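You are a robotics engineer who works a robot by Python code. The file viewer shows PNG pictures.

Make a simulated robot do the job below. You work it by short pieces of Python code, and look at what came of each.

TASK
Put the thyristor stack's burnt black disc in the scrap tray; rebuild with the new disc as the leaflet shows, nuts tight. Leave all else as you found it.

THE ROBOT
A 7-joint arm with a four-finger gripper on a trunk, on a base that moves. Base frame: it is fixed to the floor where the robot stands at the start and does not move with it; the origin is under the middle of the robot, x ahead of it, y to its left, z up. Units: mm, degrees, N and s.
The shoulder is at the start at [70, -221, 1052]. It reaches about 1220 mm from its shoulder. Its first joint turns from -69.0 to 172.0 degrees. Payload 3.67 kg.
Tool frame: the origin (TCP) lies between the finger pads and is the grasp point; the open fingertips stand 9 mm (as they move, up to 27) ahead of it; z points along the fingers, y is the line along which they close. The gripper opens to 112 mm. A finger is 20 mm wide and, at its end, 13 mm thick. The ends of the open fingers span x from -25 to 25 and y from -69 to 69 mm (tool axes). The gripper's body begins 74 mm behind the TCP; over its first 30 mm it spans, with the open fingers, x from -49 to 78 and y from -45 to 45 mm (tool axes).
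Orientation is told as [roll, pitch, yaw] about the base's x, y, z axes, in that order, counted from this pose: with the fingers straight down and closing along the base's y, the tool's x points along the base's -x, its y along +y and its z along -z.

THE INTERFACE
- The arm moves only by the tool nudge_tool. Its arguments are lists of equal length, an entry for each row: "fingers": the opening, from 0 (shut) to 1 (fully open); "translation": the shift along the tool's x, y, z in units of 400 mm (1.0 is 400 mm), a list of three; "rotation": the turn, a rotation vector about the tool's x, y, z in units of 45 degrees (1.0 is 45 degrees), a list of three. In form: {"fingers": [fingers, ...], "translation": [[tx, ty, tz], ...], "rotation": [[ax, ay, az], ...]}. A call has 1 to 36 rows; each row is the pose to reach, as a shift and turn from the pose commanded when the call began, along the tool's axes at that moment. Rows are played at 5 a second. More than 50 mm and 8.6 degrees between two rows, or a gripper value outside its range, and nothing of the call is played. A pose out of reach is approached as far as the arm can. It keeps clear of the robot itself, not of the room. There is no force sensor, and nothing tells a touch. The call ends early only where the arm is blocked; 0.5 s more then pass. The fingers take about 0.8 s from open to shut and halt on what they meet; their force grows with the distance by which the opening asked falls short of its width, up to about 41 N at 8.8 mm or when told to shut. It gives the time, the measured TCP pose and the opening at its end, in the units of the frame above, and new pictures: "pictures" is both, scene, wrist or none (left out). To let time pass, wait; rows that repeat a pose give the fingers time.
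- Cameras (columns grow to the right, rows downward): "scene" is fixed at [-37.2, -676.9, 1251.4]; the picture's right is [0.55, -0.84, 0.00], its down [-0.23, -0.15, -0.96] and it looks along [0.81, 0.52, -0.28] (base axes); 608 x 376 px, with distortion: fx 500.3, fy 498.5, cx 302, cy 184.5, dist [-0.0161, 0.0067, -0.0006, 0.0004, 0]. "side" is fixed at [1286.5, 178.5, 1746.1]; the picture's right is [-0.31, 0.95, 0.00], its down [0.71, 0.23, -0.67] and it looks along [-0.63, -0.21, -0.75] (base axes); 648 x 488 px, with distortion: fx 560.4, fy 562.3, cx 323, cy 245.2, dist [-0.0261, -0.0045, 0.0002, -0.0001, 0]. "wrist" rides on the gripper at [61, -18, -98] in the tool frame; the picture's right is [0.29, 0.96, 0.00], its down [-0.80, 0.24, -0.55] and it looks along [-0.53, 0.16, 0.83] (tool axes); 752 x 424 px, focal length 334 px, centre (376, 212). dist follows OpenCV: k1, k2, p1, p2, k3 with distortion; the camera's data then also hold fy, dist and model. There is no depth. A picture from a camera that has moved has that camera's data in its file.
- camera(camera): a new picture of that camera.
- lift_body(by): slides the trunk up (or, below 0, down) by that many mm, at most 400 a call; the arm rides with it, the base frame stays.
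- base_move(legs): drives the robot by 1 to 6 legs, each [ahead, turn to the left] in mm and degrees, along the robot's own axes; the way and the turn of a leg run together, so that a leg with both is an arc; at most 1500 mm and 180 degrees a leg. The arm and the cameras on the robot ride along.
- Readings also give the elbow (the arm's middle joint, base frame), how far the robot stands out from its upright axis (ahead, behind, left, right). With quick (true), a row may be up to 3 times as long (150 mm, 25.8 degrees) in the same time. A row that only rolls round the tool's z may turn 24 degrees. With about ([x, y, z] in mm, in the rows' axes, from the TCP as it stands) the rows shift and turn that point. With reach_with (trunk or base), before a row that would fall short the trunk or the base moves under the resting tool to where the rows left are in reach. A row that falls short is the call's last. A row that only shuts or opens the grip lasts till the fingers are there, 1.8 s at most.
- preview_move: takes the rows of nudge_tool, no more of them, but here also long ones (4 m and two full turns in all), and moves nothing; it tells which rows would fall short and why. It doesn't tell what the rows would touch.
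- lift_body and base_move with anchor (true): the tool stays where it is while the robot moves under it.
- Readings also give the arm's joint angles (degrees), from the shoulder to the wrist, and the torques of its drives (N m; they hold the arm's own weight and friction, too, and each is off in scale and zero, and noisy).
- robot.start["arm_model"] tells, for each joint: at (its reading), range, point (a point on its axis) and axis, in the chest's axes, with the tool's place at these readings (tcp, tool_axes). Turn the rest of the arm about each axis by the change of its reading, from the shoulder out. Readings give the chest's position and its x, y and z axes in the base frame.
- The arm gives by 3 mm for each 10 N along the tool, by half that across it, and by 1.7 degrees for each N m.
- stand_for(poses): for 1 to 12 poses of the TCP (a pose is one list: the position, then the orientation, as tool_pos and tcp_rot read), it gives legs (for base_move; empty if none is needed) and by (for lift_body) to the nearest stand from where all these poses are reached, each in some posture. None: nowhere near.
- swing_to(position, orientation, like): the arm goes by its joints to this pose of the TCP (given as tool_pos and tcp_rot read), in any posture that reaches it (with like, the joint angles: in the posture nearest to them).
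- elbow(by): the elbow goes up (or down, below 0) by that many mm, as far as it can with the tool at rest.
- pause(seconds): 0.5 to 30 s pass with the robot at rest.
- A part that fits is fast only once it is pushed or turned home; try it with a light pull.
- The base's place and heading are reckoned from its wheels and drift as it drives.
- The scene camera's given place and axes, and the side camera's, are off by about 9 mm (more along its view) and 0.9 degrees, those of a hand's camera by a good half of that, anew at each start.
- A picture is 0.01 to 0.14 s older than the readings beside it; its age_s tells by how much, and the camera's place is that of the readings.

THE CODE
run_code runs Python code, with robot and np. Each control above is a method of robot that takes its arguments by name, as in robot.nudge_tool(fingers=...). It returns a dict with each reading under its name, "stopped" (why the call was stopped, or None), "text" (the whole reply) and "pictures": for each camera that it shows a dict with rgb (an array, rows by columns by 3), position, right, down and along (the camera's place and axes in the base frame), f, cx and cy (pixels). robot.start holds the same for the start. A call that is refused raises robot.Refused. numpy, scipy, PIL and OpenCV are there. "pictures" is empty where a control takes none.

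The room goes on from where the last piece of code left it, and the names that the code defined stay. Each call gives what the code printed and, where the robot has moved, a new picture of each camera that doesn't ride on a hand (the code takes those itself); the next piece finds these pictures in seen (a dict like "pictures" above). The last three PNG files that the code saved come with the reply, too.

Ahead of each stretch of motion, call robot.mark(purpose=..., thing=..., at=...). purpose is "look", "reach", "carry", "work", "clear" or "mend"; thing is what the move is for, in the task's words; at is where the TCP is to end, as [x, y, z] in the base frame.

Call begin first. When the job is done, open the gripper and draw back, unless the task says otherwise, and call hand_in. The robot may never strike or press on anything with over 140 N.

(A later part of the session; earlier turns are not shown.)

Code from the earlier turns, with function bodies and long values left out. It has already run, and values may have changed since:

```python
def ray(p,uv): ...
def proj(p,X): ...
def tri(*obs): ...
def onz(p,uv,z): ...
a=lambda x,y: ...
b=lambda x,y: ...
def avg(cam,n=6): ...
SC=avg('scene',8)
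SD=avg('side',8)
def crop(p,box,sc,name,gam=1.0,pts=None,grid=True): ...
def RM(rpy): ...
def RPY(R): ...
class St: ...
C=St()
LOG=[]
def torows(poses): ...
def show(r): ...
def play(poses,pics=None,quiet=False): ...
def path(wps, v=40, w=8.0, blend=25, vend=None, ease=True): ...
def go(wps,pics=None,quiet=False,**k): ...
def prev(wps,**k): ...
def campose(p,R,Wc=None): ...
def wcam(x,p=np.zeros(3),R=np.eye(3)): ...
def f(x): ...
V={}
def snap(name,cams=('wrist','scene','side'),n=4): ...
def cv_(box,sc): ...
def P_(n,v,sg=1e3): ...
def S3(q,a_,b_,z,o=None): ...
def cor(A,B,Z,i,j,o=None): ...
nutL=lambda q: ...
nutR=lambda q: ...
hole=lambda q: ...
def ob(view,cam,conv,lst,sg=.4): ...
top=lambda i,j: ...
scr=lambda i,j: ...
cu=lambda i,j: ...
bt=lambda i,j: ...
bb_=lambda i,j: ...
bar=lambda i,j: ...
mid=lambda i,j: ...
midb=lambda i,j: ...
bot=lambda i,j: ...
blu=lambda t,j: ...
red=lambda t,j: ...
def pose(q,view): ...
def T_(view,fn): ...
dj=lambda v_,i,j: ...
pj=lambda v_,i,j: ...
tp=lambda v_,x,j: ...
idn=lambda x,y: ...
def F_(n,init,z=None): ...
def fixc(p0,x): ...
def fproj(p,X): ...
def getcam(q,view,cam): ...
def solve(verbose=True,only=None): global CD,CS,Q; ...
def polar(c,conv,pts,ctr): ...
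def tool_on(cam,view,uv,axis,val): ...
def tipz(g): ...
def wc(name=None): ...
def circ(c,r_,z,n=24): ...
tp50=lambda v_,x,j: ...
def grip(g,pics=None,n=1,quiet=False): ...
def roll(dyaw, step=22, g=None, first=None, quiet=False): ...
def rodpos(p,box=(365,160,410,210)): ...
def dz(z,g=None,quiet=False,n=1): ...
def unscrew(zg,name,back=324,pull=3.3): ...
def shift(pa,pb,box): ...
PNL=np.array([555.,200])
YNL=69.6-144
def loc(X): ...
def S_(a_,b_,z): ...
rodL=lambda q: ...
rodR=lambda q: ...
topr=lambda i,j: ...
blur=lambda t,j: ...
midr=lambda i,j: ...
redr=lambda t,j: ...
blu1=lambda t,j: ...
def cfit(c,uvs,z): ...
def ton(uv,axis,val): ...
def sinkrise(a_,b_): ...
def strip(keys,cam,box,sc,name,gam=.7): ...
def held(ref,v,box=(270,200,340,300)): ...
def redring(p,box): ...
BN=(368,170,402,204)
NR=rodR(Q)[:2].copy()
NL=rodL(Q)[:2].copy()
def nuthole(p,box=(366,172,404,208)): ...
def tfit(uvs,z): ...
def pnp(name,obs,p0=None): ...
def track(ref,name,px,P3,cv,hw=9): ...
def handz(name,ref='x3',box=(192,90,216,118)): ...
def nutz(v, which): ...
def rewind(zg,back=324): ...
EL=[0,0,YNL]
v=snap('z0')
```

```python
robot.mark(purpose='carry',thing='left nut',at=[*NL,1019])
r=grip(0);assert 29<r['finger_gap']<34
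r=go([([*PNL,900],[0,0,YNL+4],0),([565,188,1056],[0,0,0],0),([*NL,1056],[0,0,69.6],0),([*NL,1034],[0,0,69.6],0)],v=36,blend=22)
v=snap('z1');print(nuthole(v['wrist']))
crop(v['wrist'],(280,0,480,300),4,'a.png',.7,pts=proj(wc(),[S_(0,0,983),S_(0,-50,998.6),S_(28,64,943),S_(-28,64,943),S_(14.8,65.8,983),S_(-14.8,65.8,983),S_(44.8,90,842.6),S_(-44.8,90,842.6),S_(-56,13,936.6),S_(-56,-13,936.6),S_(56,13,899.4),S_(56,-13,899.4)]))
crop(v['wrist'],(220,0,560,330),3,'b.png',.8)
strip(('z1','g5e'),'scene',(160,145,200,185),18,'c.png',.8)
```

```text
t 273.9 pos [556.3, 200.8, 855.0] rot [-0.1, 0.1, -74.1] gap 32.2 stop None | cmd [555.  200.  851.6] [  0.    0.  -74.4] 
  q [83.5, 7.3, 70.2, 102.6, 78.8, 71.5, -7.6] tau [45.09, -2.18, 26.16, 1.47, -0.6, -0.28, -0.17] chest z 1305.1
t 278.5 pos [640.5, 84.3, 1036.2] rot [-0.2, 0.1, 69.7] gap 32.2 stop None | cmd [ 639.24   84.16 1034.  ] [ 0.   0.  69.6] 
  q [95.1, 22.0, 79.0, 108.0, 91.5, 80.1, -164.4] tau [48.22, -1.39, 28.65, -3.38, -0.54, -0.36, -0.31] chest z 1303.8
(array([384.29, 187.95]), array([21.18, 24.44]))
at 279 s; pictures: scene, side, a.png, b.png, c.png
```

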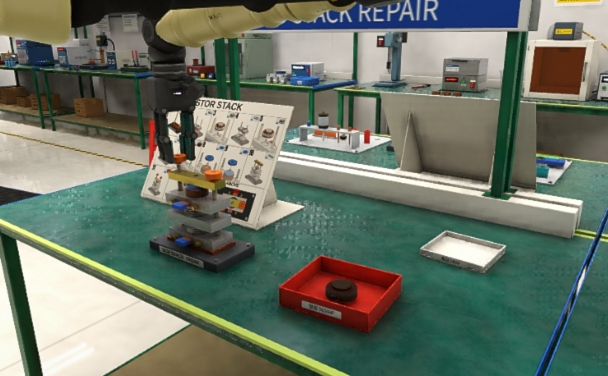

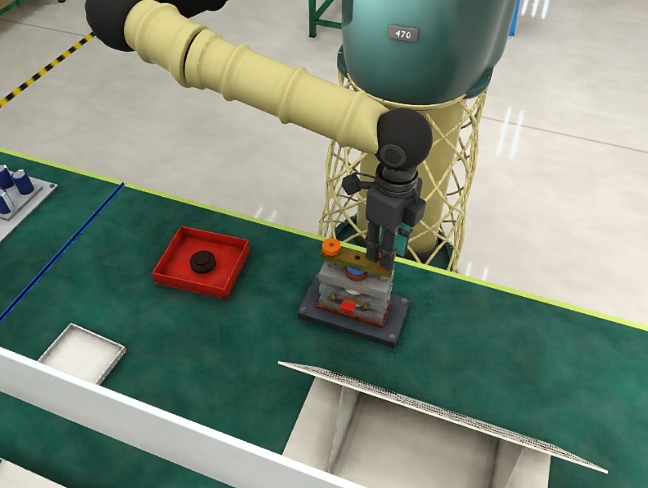

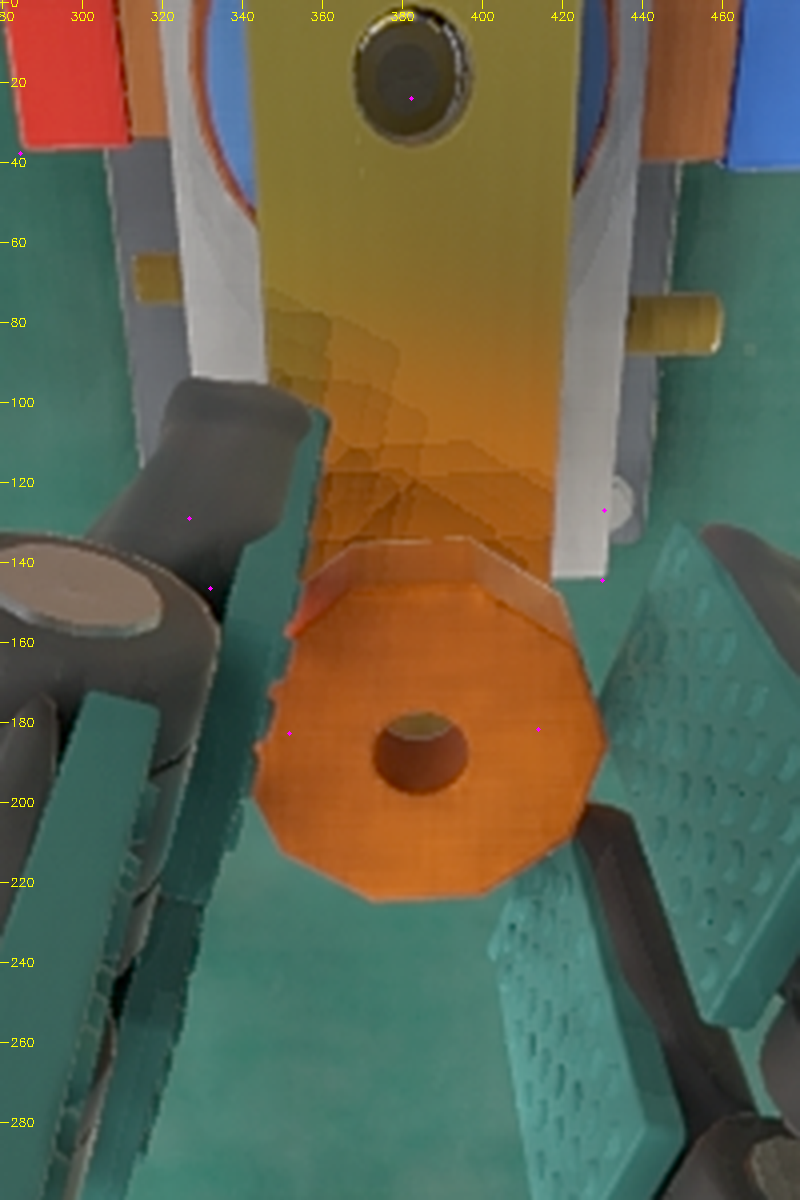

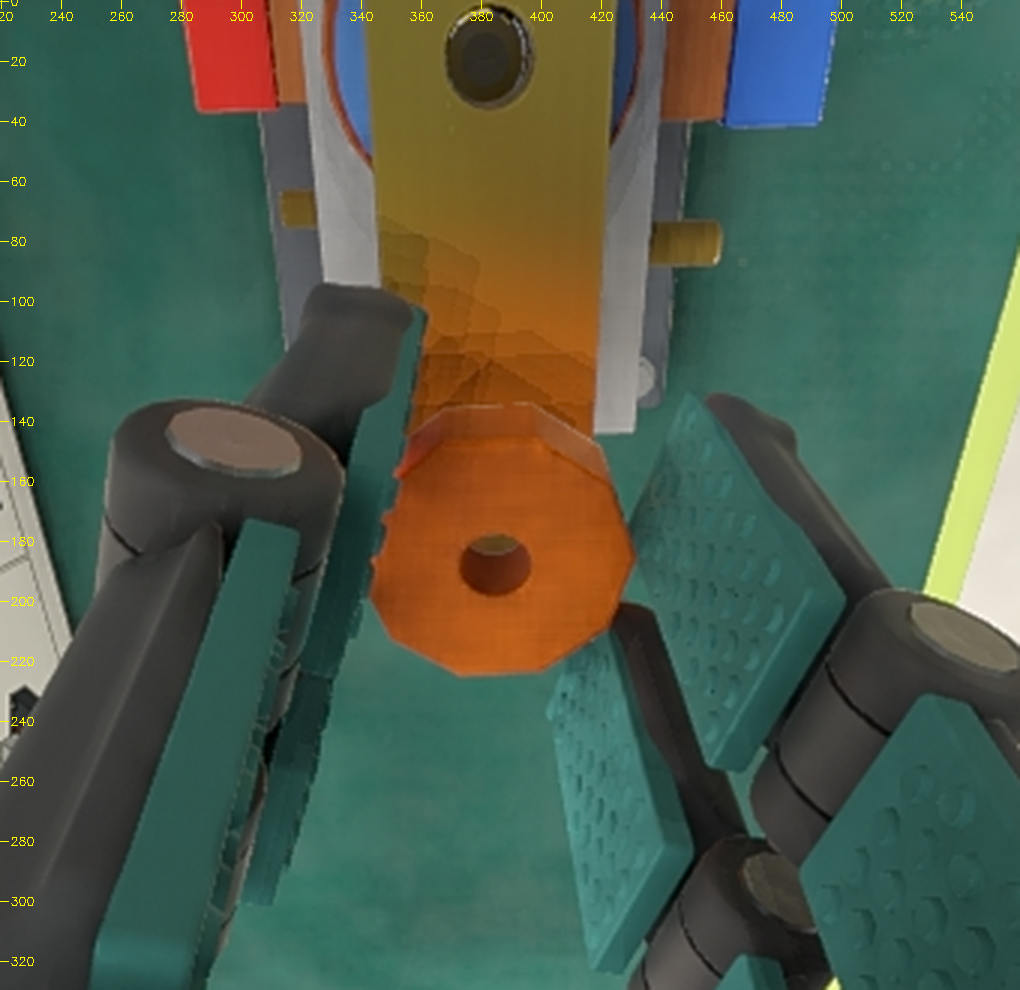

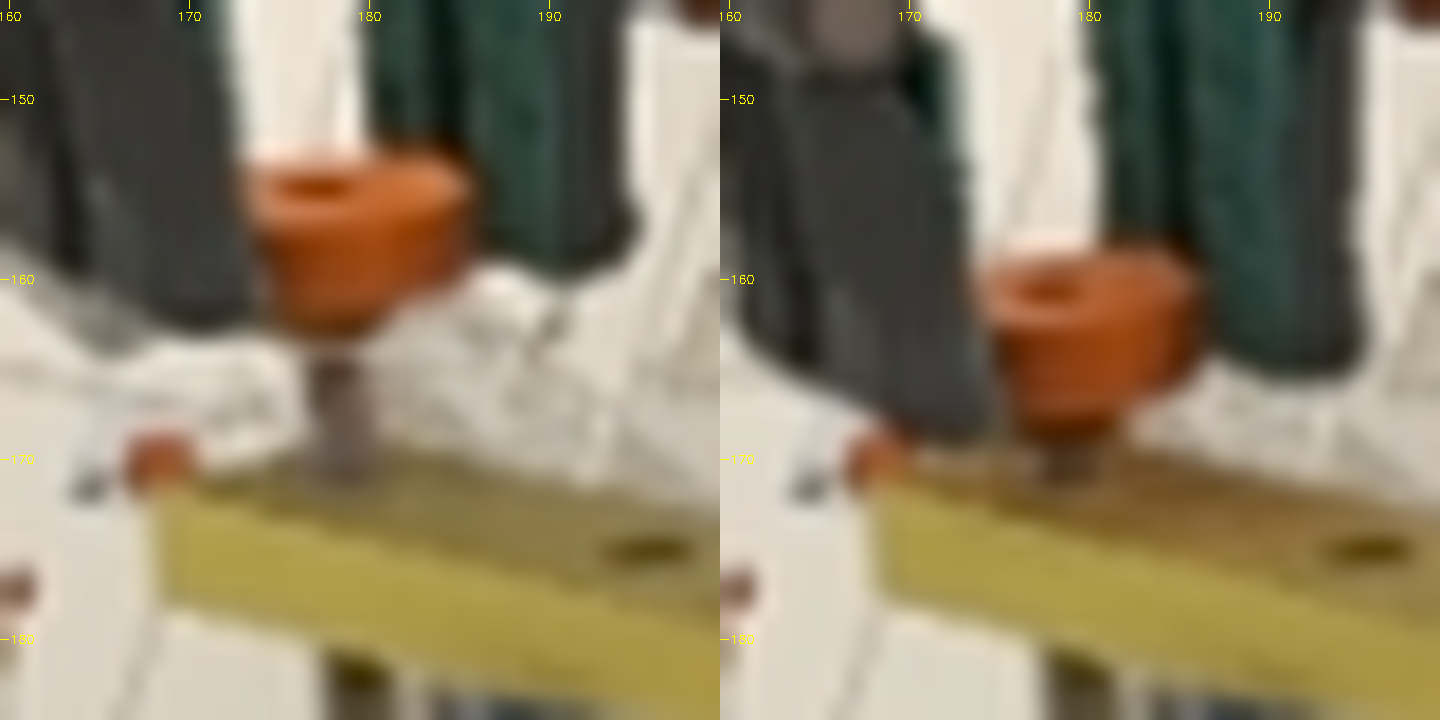

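```python
robot.mark(purpose='carry',thing='left nut',at=[639.24,83.8,1018.5])
C.p=C.p.copy()
P=[(np.array([639.24,83.85,z]),C.R,0) for z in (1031.5,1029.2,1027)]
r=play(P)
print(r['joint torques'],r['tool_pos'])
snap('z2')
print(nuthole(V['z2']['wrist']))
from PIL import Image
Image.fromarray(np.clip(V['z2']['wrist']['rgb'],0,255).astype(np.uint8)).resize((1504,848)).save('z2.png')
```

```text
t 279.4 pos [639.5, 83.4, 1029.1] rot [-0.3, 0.0, 69.6] gap 32.2 stop None | cmd [ 639.24   83.85 1027.  ] [ 0.   0.  69.6] 
  q [94.7, 21.9, 78.6, 107.9, 91.0, 79.6, -164.2] tau [48.22, -1.1, 27.66, -2.49, -0.52, -0.38, -0.23] chest z 1303.8
[48.22, -1.1, 27.66, -2.49, -0.52, -0.38, -0.23] [639.5, 83.4, 1029.1]
(array([384.24, 187.85]), array([21.49, 24.7 ]))
at 279 s; pictures: scene, side, z2.png
```

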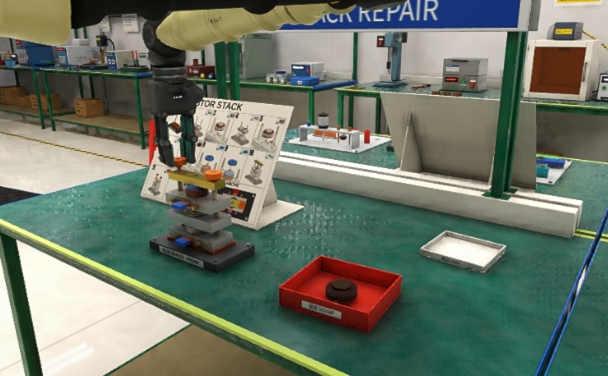

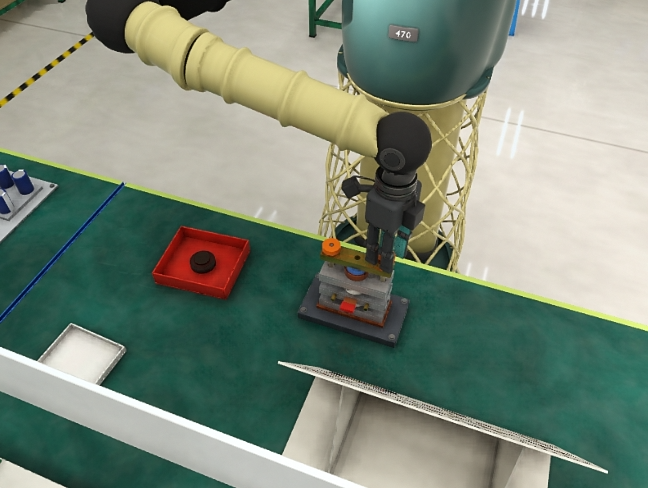

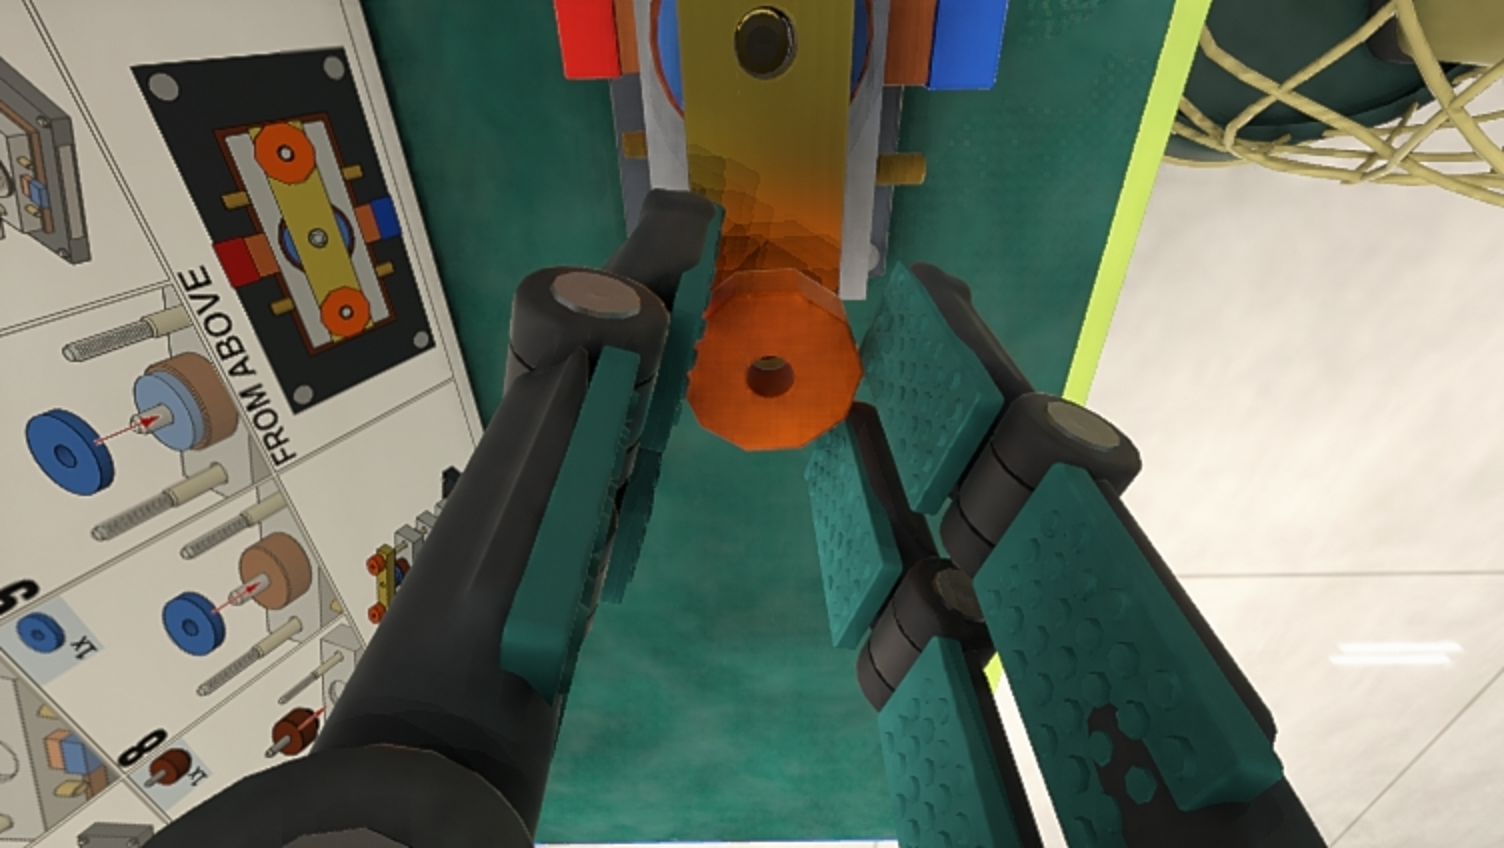

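```python
for p,rpy,g,r in LOG[-40:]:
    print(np.round(p,1),np.round(rpy,1),g,r['tool_pos'],r['finger_gap'],r['joint torques'],r['joint angles'][6])
print(list(V.keys())[-20:])
strip(['z1','z2'],'wrist',(344,148,424,228),8,'zz.png',0.7)
```

```text
[672.  245.  841.8] [  0.    0.  -92.6] 0 [672.3, 245.3, 843.1] 84.0 [49.07, -2.61, 27.69, 0.53, -0.82, -1.01, -0.21] -4.3
[672. 245. 854.] [  0.    0.  -92.6] 0.0 [672.3, 245.6, 856.7] 84.0 [53.99, -4.33, 29.86, 0.66, -0.63, -0.35, -0.18] -4.1
[ 622.9   34.8 1026. ] [  0.    0.  -92.6] 0.0 [624.6, 35.4, 1026.9] 84.0 [48.36, -2.68, 31.37, -1.83, -0.38, -0.3, -0.31] -2.5
[ 622.6   35.1 1011. ] [  0.    0.  -92.6] 0.0 [623.7, 35.6, 1013.4] 84.0 [49.86, -1.89, 31.2, -1.55, -0.65, -0.32, -0.18] -2.3
[622.6  35.1 980. ] [  0.    0.  -92.6] 0.0 [625.1, 35.3, 982.9] 84.0 [49.62, -2.44, 30.58, 0.03, -0.67, -0.18, -0.19] -2.2
[622.6  35.1 953. ] [  0.    0.  -92.6] 0.0 [624.0, 34.1, 954.9] 84.0 [49.01, -1.5, 30.99, 0.94, -0.7, -0.41, -0.26] -2.2
[622.6  35.1 943.6] [  0.    0.  -92.6] 0.0 [622.8, 35.5, 947.5] 84.0 [44.52, -3.0, 26.83, 0.04, -0.3, -1.03, -0.07] -2.1
[622.6  35.1 945.5] [  0.    0.  -92.6] 102 [623.9, 36.4, 948.3] 101.6 [45.85, -0.71, 27.9, 0.36, -0.69, -0.36, -0.2] -2.1
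[ 865.  -135.   850.3] [  0.    0.  -92.7] 52.0 [865.9, -135.2, 852.5] 52.3 [53.66, -0.59, 25.6, -0.84, -0.6, -0.31, -0.25] -39.8
[ 865.  -135.   850.3] [  0.    0.  -92.7] 0 [866.9, -134.8, 851.8] 29.9 [55.85, 0.03, 28.92, -1.71, -0.65, -0.45, -0.16] -39.8
[ 637.    34.3 1033. ] [  0.    0.  -92.7] 0.0 [639.1, 33.2, 1035.6] 29.9 [48.65, -0.81, 30.55, -2.8, -0.58, -0.46, -0.29] -4.2
[ 636.9   35.5 1010. ] [  0.    0.  -92.7] 0.0 [637.9, 35.0, 1012.4] 29.9 [48.96, -2.07, 31.67, -2.44, -0.59, -0.28, -0.27] -4.1
[636.9  35.5 998.4] [  0.    0.  -92.7] 0.0 [636.5, 35.6, 1001.7] 29.9 [47.37, -1.59, 28.3, -0.4, -0.4, -0.62, -0.37] -3.8
[636.9  35.5 999.8] [  0.    0.  -92.7] 52 [636.7, 35.4, 1001.5] 52.0 [46.01, -1.33, 29.07, -1.61, -0.39, -0.25, -0.27] -3.9
[ 590.  -145.   851.8] [ 0.   0.  -2.4] 50.0 [589.8, -143.6, 853.2] 49.8 [39.46, -0.48, 24.68, 4.32, -0.7, -0.11, -0.14] -100.8
[ 590.  -145.   851.8] [ 0.   0.  -2.4] 0 [589.7, -143.5, 853.7] 31.7 [40.31, 0.37, 24.24, 3.84, -0.5, -0.38, -0.2] -100.8
[ 634.7  -15.7 1034. ] [ 0.   0.  69.6] 0.0 [635.0, -16.4, 1035.7] 30.3 [45.22, -1.23, 27.6, -1.68, -0.61, -0.28, -0.32] -169.0
[ 634.7  -14.7 1024. ] [ 0.   0.  69.6] 0.0 [634.6, -13.3, 1032.6] 30.3 [36.23, -3.22, 17.18, -2.44, -0.65, -0.66, -0.31] -168.9
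[ 634.7  -16.  1034. ] [ 0.   0.  69.6] 0 [634.7, -17.0, 1036.5] 30.3 [44.73, -2.03, 28.04, -3.12, -0.5, -0.28, -0.17] -169.1
[ 634.7  -16.  1027. ] [ 0.   0.  69.6] 0 [635.5, -15.9, 1029.1] 30.3 [45.88, -2.58, 28.1, -1.98, -0.21, -0.44, -0.13] -168.8
[ 634.7  -16.  1018.5] [ 0.   0.  69.6] 0 [635.0, -15.7, 1021.9] 30.3 [42.49, -2.26, 24.75, -2.02, -0.21, -0.43, -0.15] -168.8
[ 634.7  -15.7 1017.3] [ 0.   0.  69.6] 0 [635.0, -15.8, 1021.9] 30.3 [42.77, -2.24, 24.15, -2.59, -0.36, -0.76, -0.15] -168.8
[ 634.7  -15.7 1017.3] [  0.    0.  105.6] 0 [634.9, -16.0, 1019.9] 30.3 [42.06, -3.04, 24.94, -0.47, -0.08, -0.51, -0.24] 155.4
[ 634.7  -15.7 1017.6] [  0.    0.  105.6] 47 [636.2, -14.8, 1019.5] 47.0 [45.53, -1.43, 28.26, -2.01, -0.44, -0.36, -0.21] 155.6
[ 634.7  -15.7 1017.6] [ 0.   0.  69.6] 47 [636.3, -14.9, 1019.7] 47.0 [44.96, -0.81, 27.38, -2.25, -0.61, -0.26, -0.25] -169.1
[ 634.7  -15.7 1017.6] [ 0.   0.  69.6] 0 [635.4, -15.8, 1019.5] 29.5 [43.37, -2.29, 26.49, -0.04, 0.71, -0.04, -0.26] -169.1
[ 634.7  -15.7 1017.6] [  0.    0.  105.6] 0 [634.7, -16.1, 1017.9] 29.5 [46.09, -2.28, 29.97, -0.78, -0.05, -1.08, -0.18] 155.1
[ 634.7  -15.7 1016.2] [  0.    0.  105.6] 47 [635.1, -15.4, 1018.3] 46.5 [45.37, -1.38, 27.45, -1.79, -0.59, -0.44, -0.23] 155.4
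[ 634.7  -15.7 1016.2] [ 0.   0.  69.6] 47 [635.0, -15.9, 1016.9] 46.5 [45.91, -2.21, 27.62, -1.75, -0.34, -0.11, -0.22] -169.0
[ 634.7  -15.7 1016.2] [ 0.   0.  69.6] 0 [635.4, -16.3, 1016.9] 30.3 [44.38, -3.31, 26.93, -2.06, -0.05, -0.63, -0.24] -168.8
[ 634.7  -15.7 1016.2] [  0.    0.  105.6] 0 [635.0, -15.8, 1017.1] 30.3 [48.78, -2.91, 30.37, -1.41, -0.28, -0.67, -0.18] 155.2
[ 634.7  -15.7 1014.8] [  0.    0.  105.6] 47 [635.6, -15.8, 1016.9] 47.4 [44.95, -1.58, 27.72, -1.68, -0.41, -0.26, -0.31] 155.2
[ 634.7  -15.7 1014.8] [ 0.   0.  69.6] 47 [635.3, -15.9, 1017.2] 47.4 [44.93, -1.98, 26.79, -2.34, -0.63, -0.08, -0.33] -168.9
[ 634.7  -15.7 1014.8] [ 0.   0.  69.6] 0 [635.5, -14.9, 1016.2] 32.4 [44.22, -3.24, 27.23, -1.53, -0.24, -0.38, -0.21] -168.9
[ 634.7  -15.7 1014.8] [  0.    0.  105.6] 0 [636.6, -16.8, 1015.2] 32.4 [47.59, -2.02, 30.58, 1.29, 0.7, 0.09, -0.19] 155.2
[ 634.7  -15.7 1014.8] [  0.    0.  105.6] 50 [634.6, -16.0, 1016.9] 50.1 [44.81, -2.23, 27.28, -2.24, -0.35, -0.16, -0.26] 155.3
[555.  200.  851.6] [  0.    0.  -74.4] 50.0 [555.8, 201.2, 853.9] 50.1 [45.92, -1.65, 27.59, 2.05, -0.58, -0.2, -0.2] -7.6
[555.  200.  851.6] [  0.    0.  -74.4] 0 [556.3, 200.8, 855.0] 32.2 [45.09, -2.18, 26.16, 1.47, -0.6, -0.28, -0.17] -7.6
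[ 639.2   84.2 1034. ] [ 0.   0.  69.6] 0.0 [640.5, 84.3, 1036.2] 32.2 [48.22, -1.39, 28.65, -3.38, -0.54, -0.36, -0.31] -164.4
[ 639.2   83.8 1027. ] [ 0.   0.  69.6] 0 [639.5, 83.4, 1029.1] 32.2 [48.22, -1.1, 27.66, -2.49, -0.52, -0.38, -0.23] -164.2
['u5', 'c0', 'c1', 'c2', 'c3', 'c4', 'x0', 'x1', 'x2', 'x3', 'x4', 'x5', 'y1', 'y2', 'y3', 'y4', 'z0', 'first', 'z1', 'z2']
at 279 s; pictures: zz.png
```

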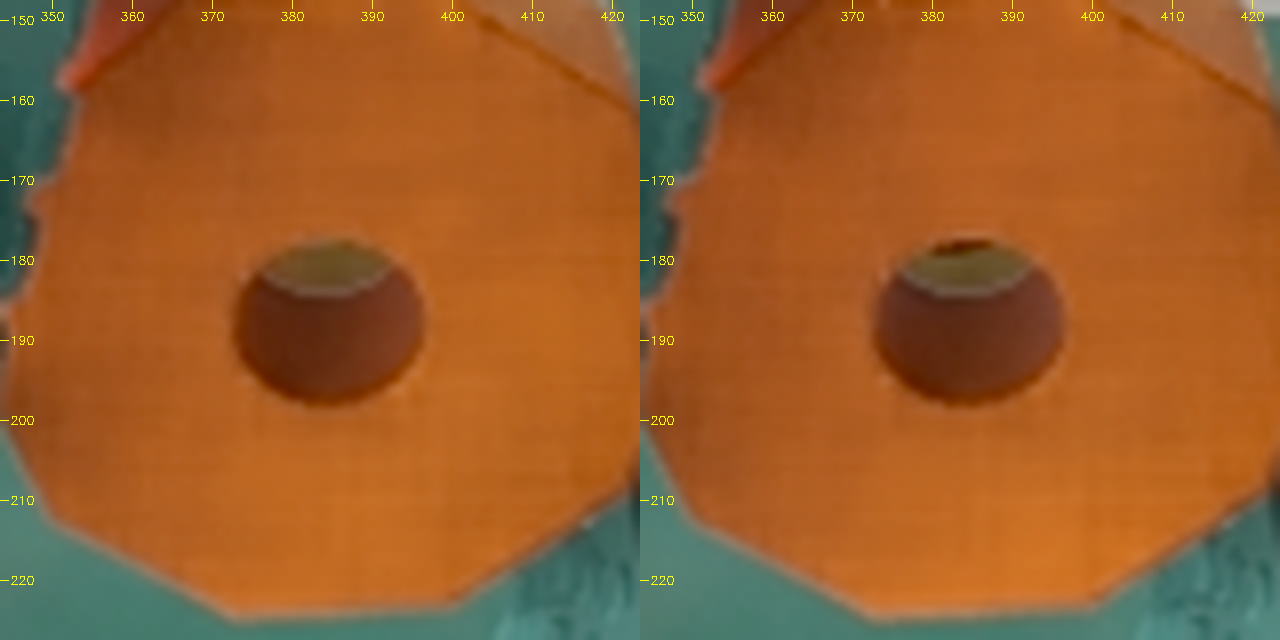

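```python
r=dz(1023,n=2)
if r['tool_pos'][2]<1026.3:
    r=play([(np.array([639.24,84.0,z]),C.R,0) for z in (1020.7,1018.5)])
snap('z3')
strip(['x4','z2','z3'],'wrist',(344,148,424,228),6,'zz.png',0.7)
```

```text
t 280.3 pos [639.5, 85.2, 1026.1] rot [-0.3, 0.0, 69.6] gap 32.2 stop None | cmd [ 639.24   83.85 1023.  ] [ 0.   0.  69.6] 
  q [94.5, 21.9, 78.4, 107.9, 90.7, 79.4, -164.2] tau [48.84, -1.57, 28.26, -2.86, -0.42, -0.25, -0.35] chest z 1303.8
t 280.8 pos [640.6, 84.8, 1020.6] rot [-0.4, -0.1, 69.7] gap 31.4 stop None | cmd [ 639.24   84.   1018.5 ] [ 0.   0.  69.6] 
  q [94.4, 21.9, 78.2, 107.8, 90.4, 79.2, -164.2] tau [46.41, -2.89, 27.1, -2.36, -0.2, -0.68, -0.19] chest z 1303.9
at 281 s; pictures: scene, side, zz.png
```

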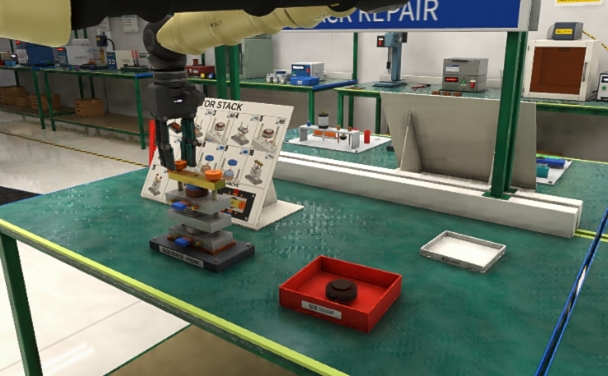

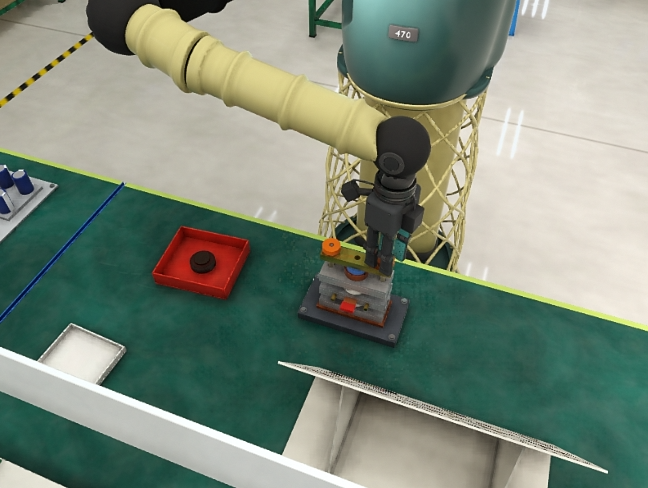

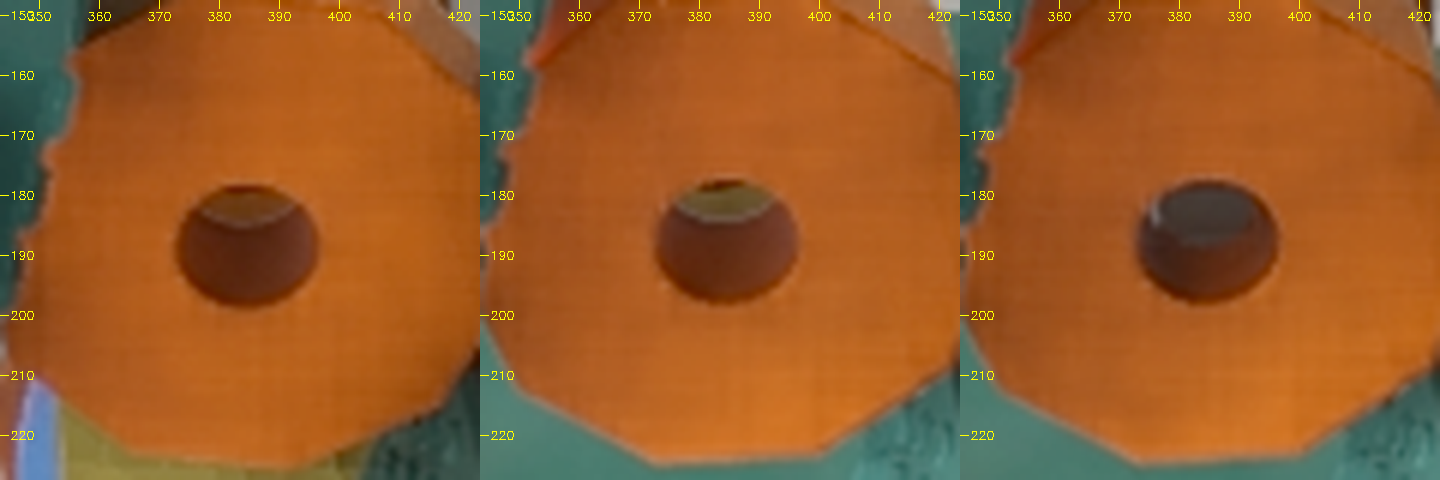

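```python
robot.mark(purpose='work',thing='left nut',at=[639.24,84.1,1017.3])
play([(np.array([639.24,84.1,1017.3]),C.R,0)])
roll(-324,step=18)
snap('z4')
strip(['x5','y1','z3','z4'],'wrist',(354,158,414,218),6,'zz.png',0.7)
```

```text
t 281.1 pos [640.6, 84.8, 1020.6] rot [-0.4, -0.1, 69.7] gap 31.4 stop None | cmd [ 639.24   84.1  1017.3 ] [ 0.   0.  69.6] 
  q [94.4, 21.8, 78.2, 107.8, 90.4, 79.2, -164.2] tau [43.67, -2.73, 23.95, -2.21, -0.37, -0.9, -0.24] chest z 1303.9
t 285.1 pos [640.8, 84.1, 1020.7] rot [-0.2, 0.0, 105.7] gap 31.4 stop None | cmd [ 639.24   84.1  1017.3 ] [  0.    0.  105.6] 
  q [94.5, 21.9, 77.9, 107.8, 90.6, 78.8, 159.7] tau [44.96, -2.63, 25.87, -1.1, -0.16, -0.89, -0.19] chest z 1304.0
at 285 s; pictures: scene, side, zz.png
```

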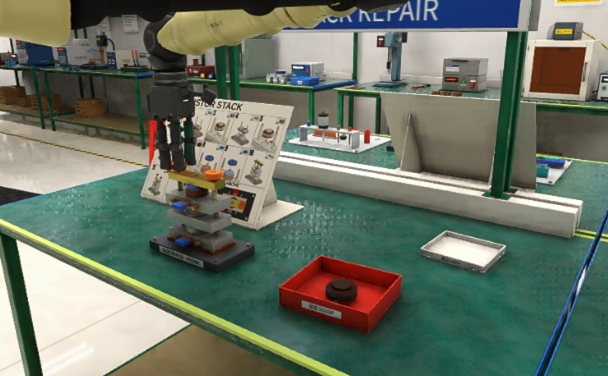

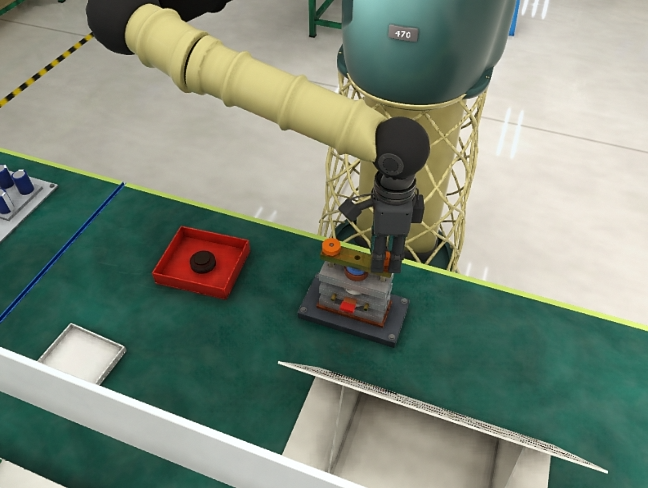

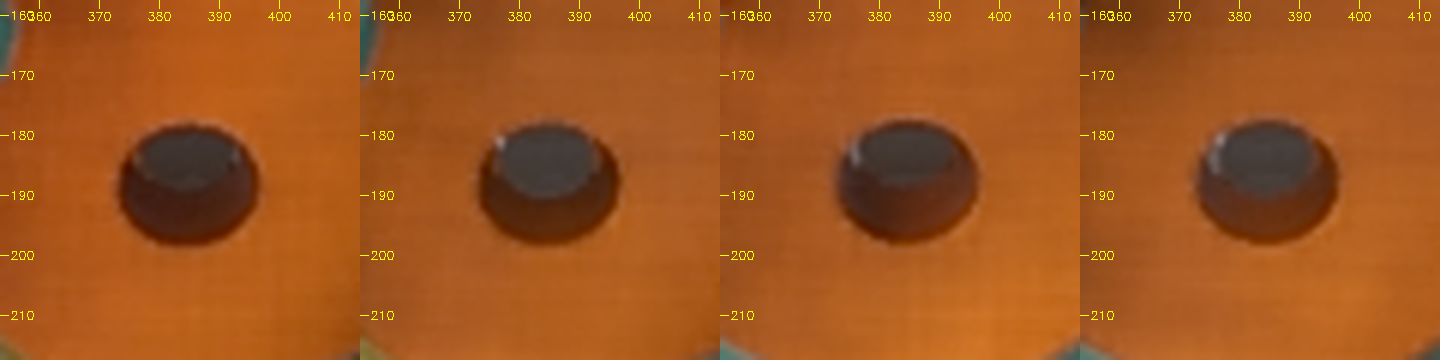

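```python
robot.mark(purpose='work',thing='left nut',at=[639.24,84.1,1016.2])
rewind(1017.6); roll(-324); snap('z5',cams=('wrist',))
rewind(1016.2); roll(-324); snap('z6',cams=('wrist',))
strip(['y2','y3','z5','z6'],'wrist',(354,158,414,218),6,'zz.png',0.7)
```

```text
t 293.1 pos [640.7, 84.9, 1018.9] rot [0.0, -0.1, 105.5] gap 30.8 stop None | cmd [ 639.24   84.1  1017.6 ] [  0.    0.  105.6] 
  q [94.5, 21.8, 77.6, 107.7, 90.8, 78.4, 159.8] tau [49.28, -3.13, 30.1, -0.71, -0.21, -0.82, -0.2] chest z 1305.1
t 301.2 pos [640.5, 83.5, 1015.9] rot [0.1, -0.1, 105.4] gap 29.9 stop None | cmd [ 639.24   84.1  1016.2 ] [  0.    0.  105.6] 
  q [94.3, 21.8, 77.7, 107.6, 90.7, 78.6, 159.9] tau [49.57, -2.13, 31.09, -1.67, -0.36, -0.99, -0.29] chest z 1304.6
at 301 s; pictures: scene, side, zz.png
```

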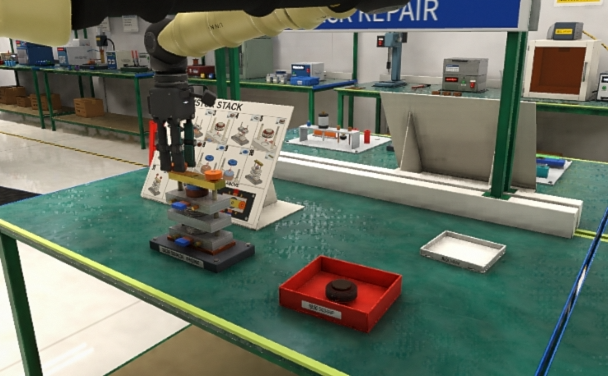

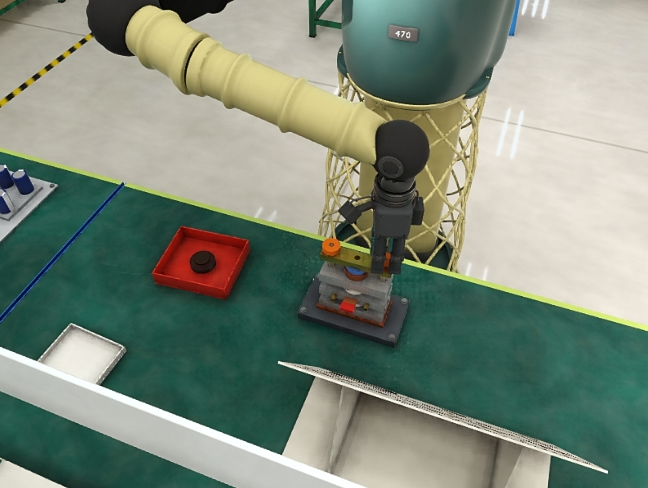

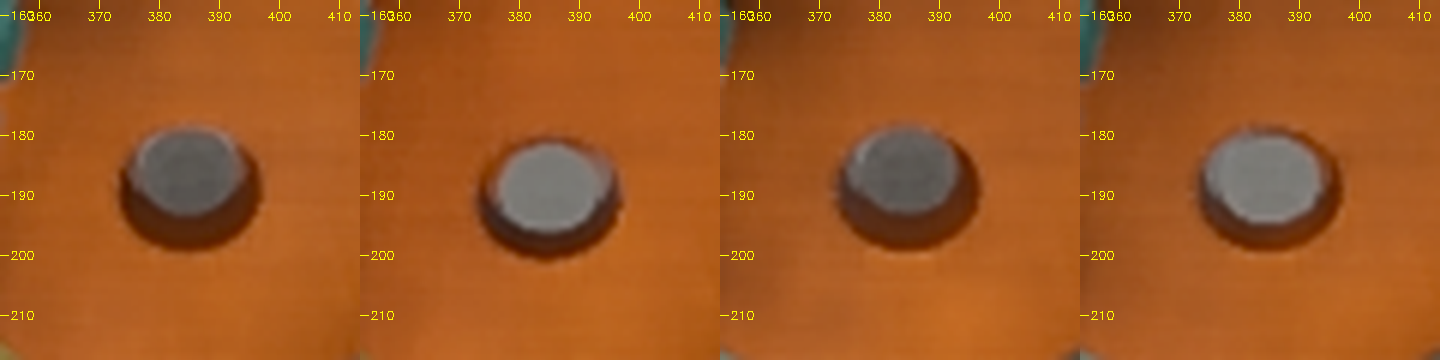

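```python
robot.mark(purpose='work',thing='left nut',at=[639.24,84.1,1014.6])
rewind(1014.6); r=roll(-252)
if abs(r['joint torques'][6]+0.22)<0.25: r=roll(-72,step=18)
snap('z7',cams=('wrist',))
strip(['h1','g1','y4','z7'],'wrist',(354,158,414,218),6,'zz.png',0.7)
```

```text
t 308.9 pos [639.5, 84.6, 1016.4] rot [0.1, 0.0, 177.8] gap 30.2 stop None | cmd [ 639.24   84.1  1014.6 ] [  0.    0.  177.6] 
  q [94.4, 21.8, 77.8, 107.7, 90.7, 78.8, 87.6] tau [48.32, -2.33, 30.12, -1.81, -0.1, -0.64, -0.24] chest z 1300.2
t 310.2 pos [639.7, 84.7, 1016.1] rot [0.2, 0.1, 105.9] gap 30.2 stop None | cmd [ 639.24   84.1  1014.6 ] [  0.    0.  105.6] 
  q [94.6, 21.7, 77.4, 107.5, 91.0, 78.5, 159.4] tau [49.33, -1.95, 30.4, -2.44, -0.36, -0.65, 0.02] chest z 1302.8
at 310 s; pictures: scene, side, zz.png
```

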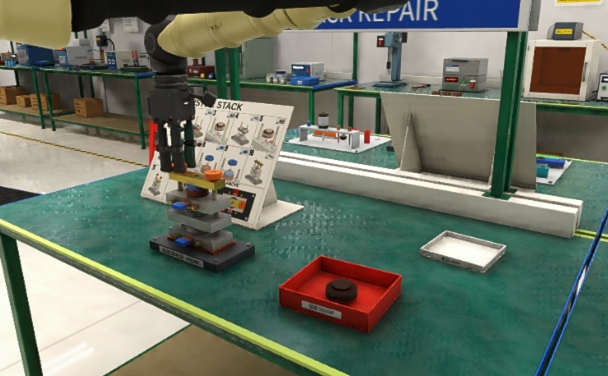

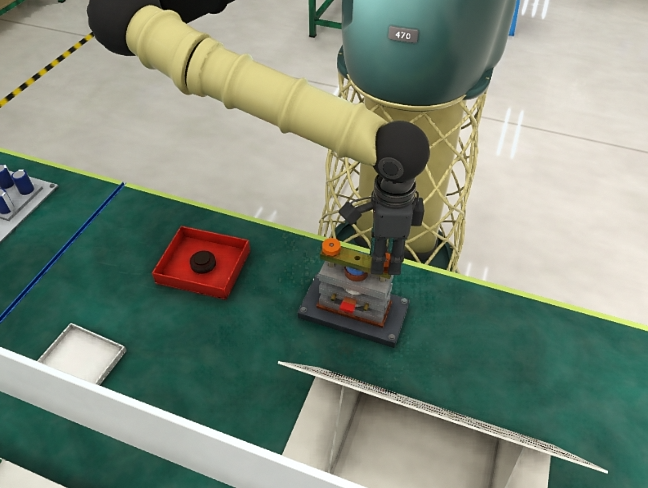

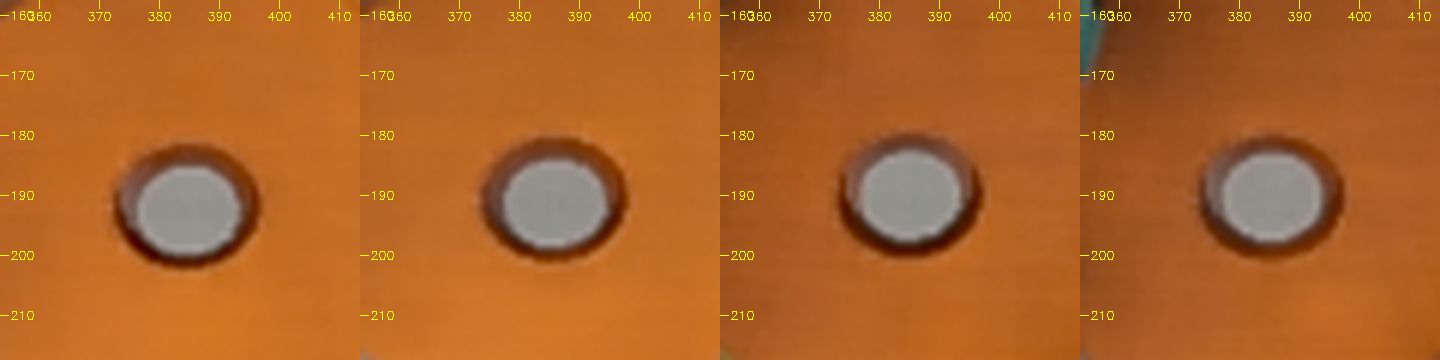

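```python
robot.mark(purpose='work',thing='left nut',at=[639.24,84.1,1013.8])
rewind(1013.8,back=216)
print(C.yaw,C.r['finger_gap'],C.r['joint torques'],C.r['tcp_rot'])
snap('z8',cams=('wrist',))
def tighten(total,step,lim):
    done=0
    while done<total-1e-6:
        r=roll(-step,step=12,quiet=True);done+=step
        lag=((r['tcp_rot'][2]-C.yaw+180)%360)-180
        print(done,'yaw',round(C.yaw,1),'lag',round(lag,1),'gap',r['finger_gap'],'tau7',r['joint torques'][6],'tau3',r['joint torques'][2],r['tool_pos'],r['stopped'])
        if r['stopped'] or r['joint torques'][6]+0.22>lim: break
    return r
tighten(96,24,0.7)
snap('z9',cams=('wrist',))
strip(['h1','g1','z8','z9'],'wrist',(354,158,414,218),6,'zz.png',0.7)
```

```text
-38.400000000000006 29.8 [47.3, -1.47, 27.79, -2.25, -0.25, -0.73, -0.26] [0.1, 0.0, -38.3]
24 yaw -62.4 lag 0.0 gap 29.8 tau7 -0.2 tau3 28.85 [639.4, 84.3, 1015.5] None
48 yaw -86.4 lag 0.2 gap 29.8 tau7 -0.25 tau3 28.78 [639.6, 84.4, 1015.4] None
72 yaw -110.4 lag 0.3 gap 29.8 tau7 -0.1 tau3 27.9 [639.7, 84.4, 1015.3] None
96 yaw -134.4 lag 0.8 gap 29.8 tau7 0.14 tau3 29.03 [639.6, 84.1, 1015.3] None
at 317 s; pictures: scene, side, zz.png
```

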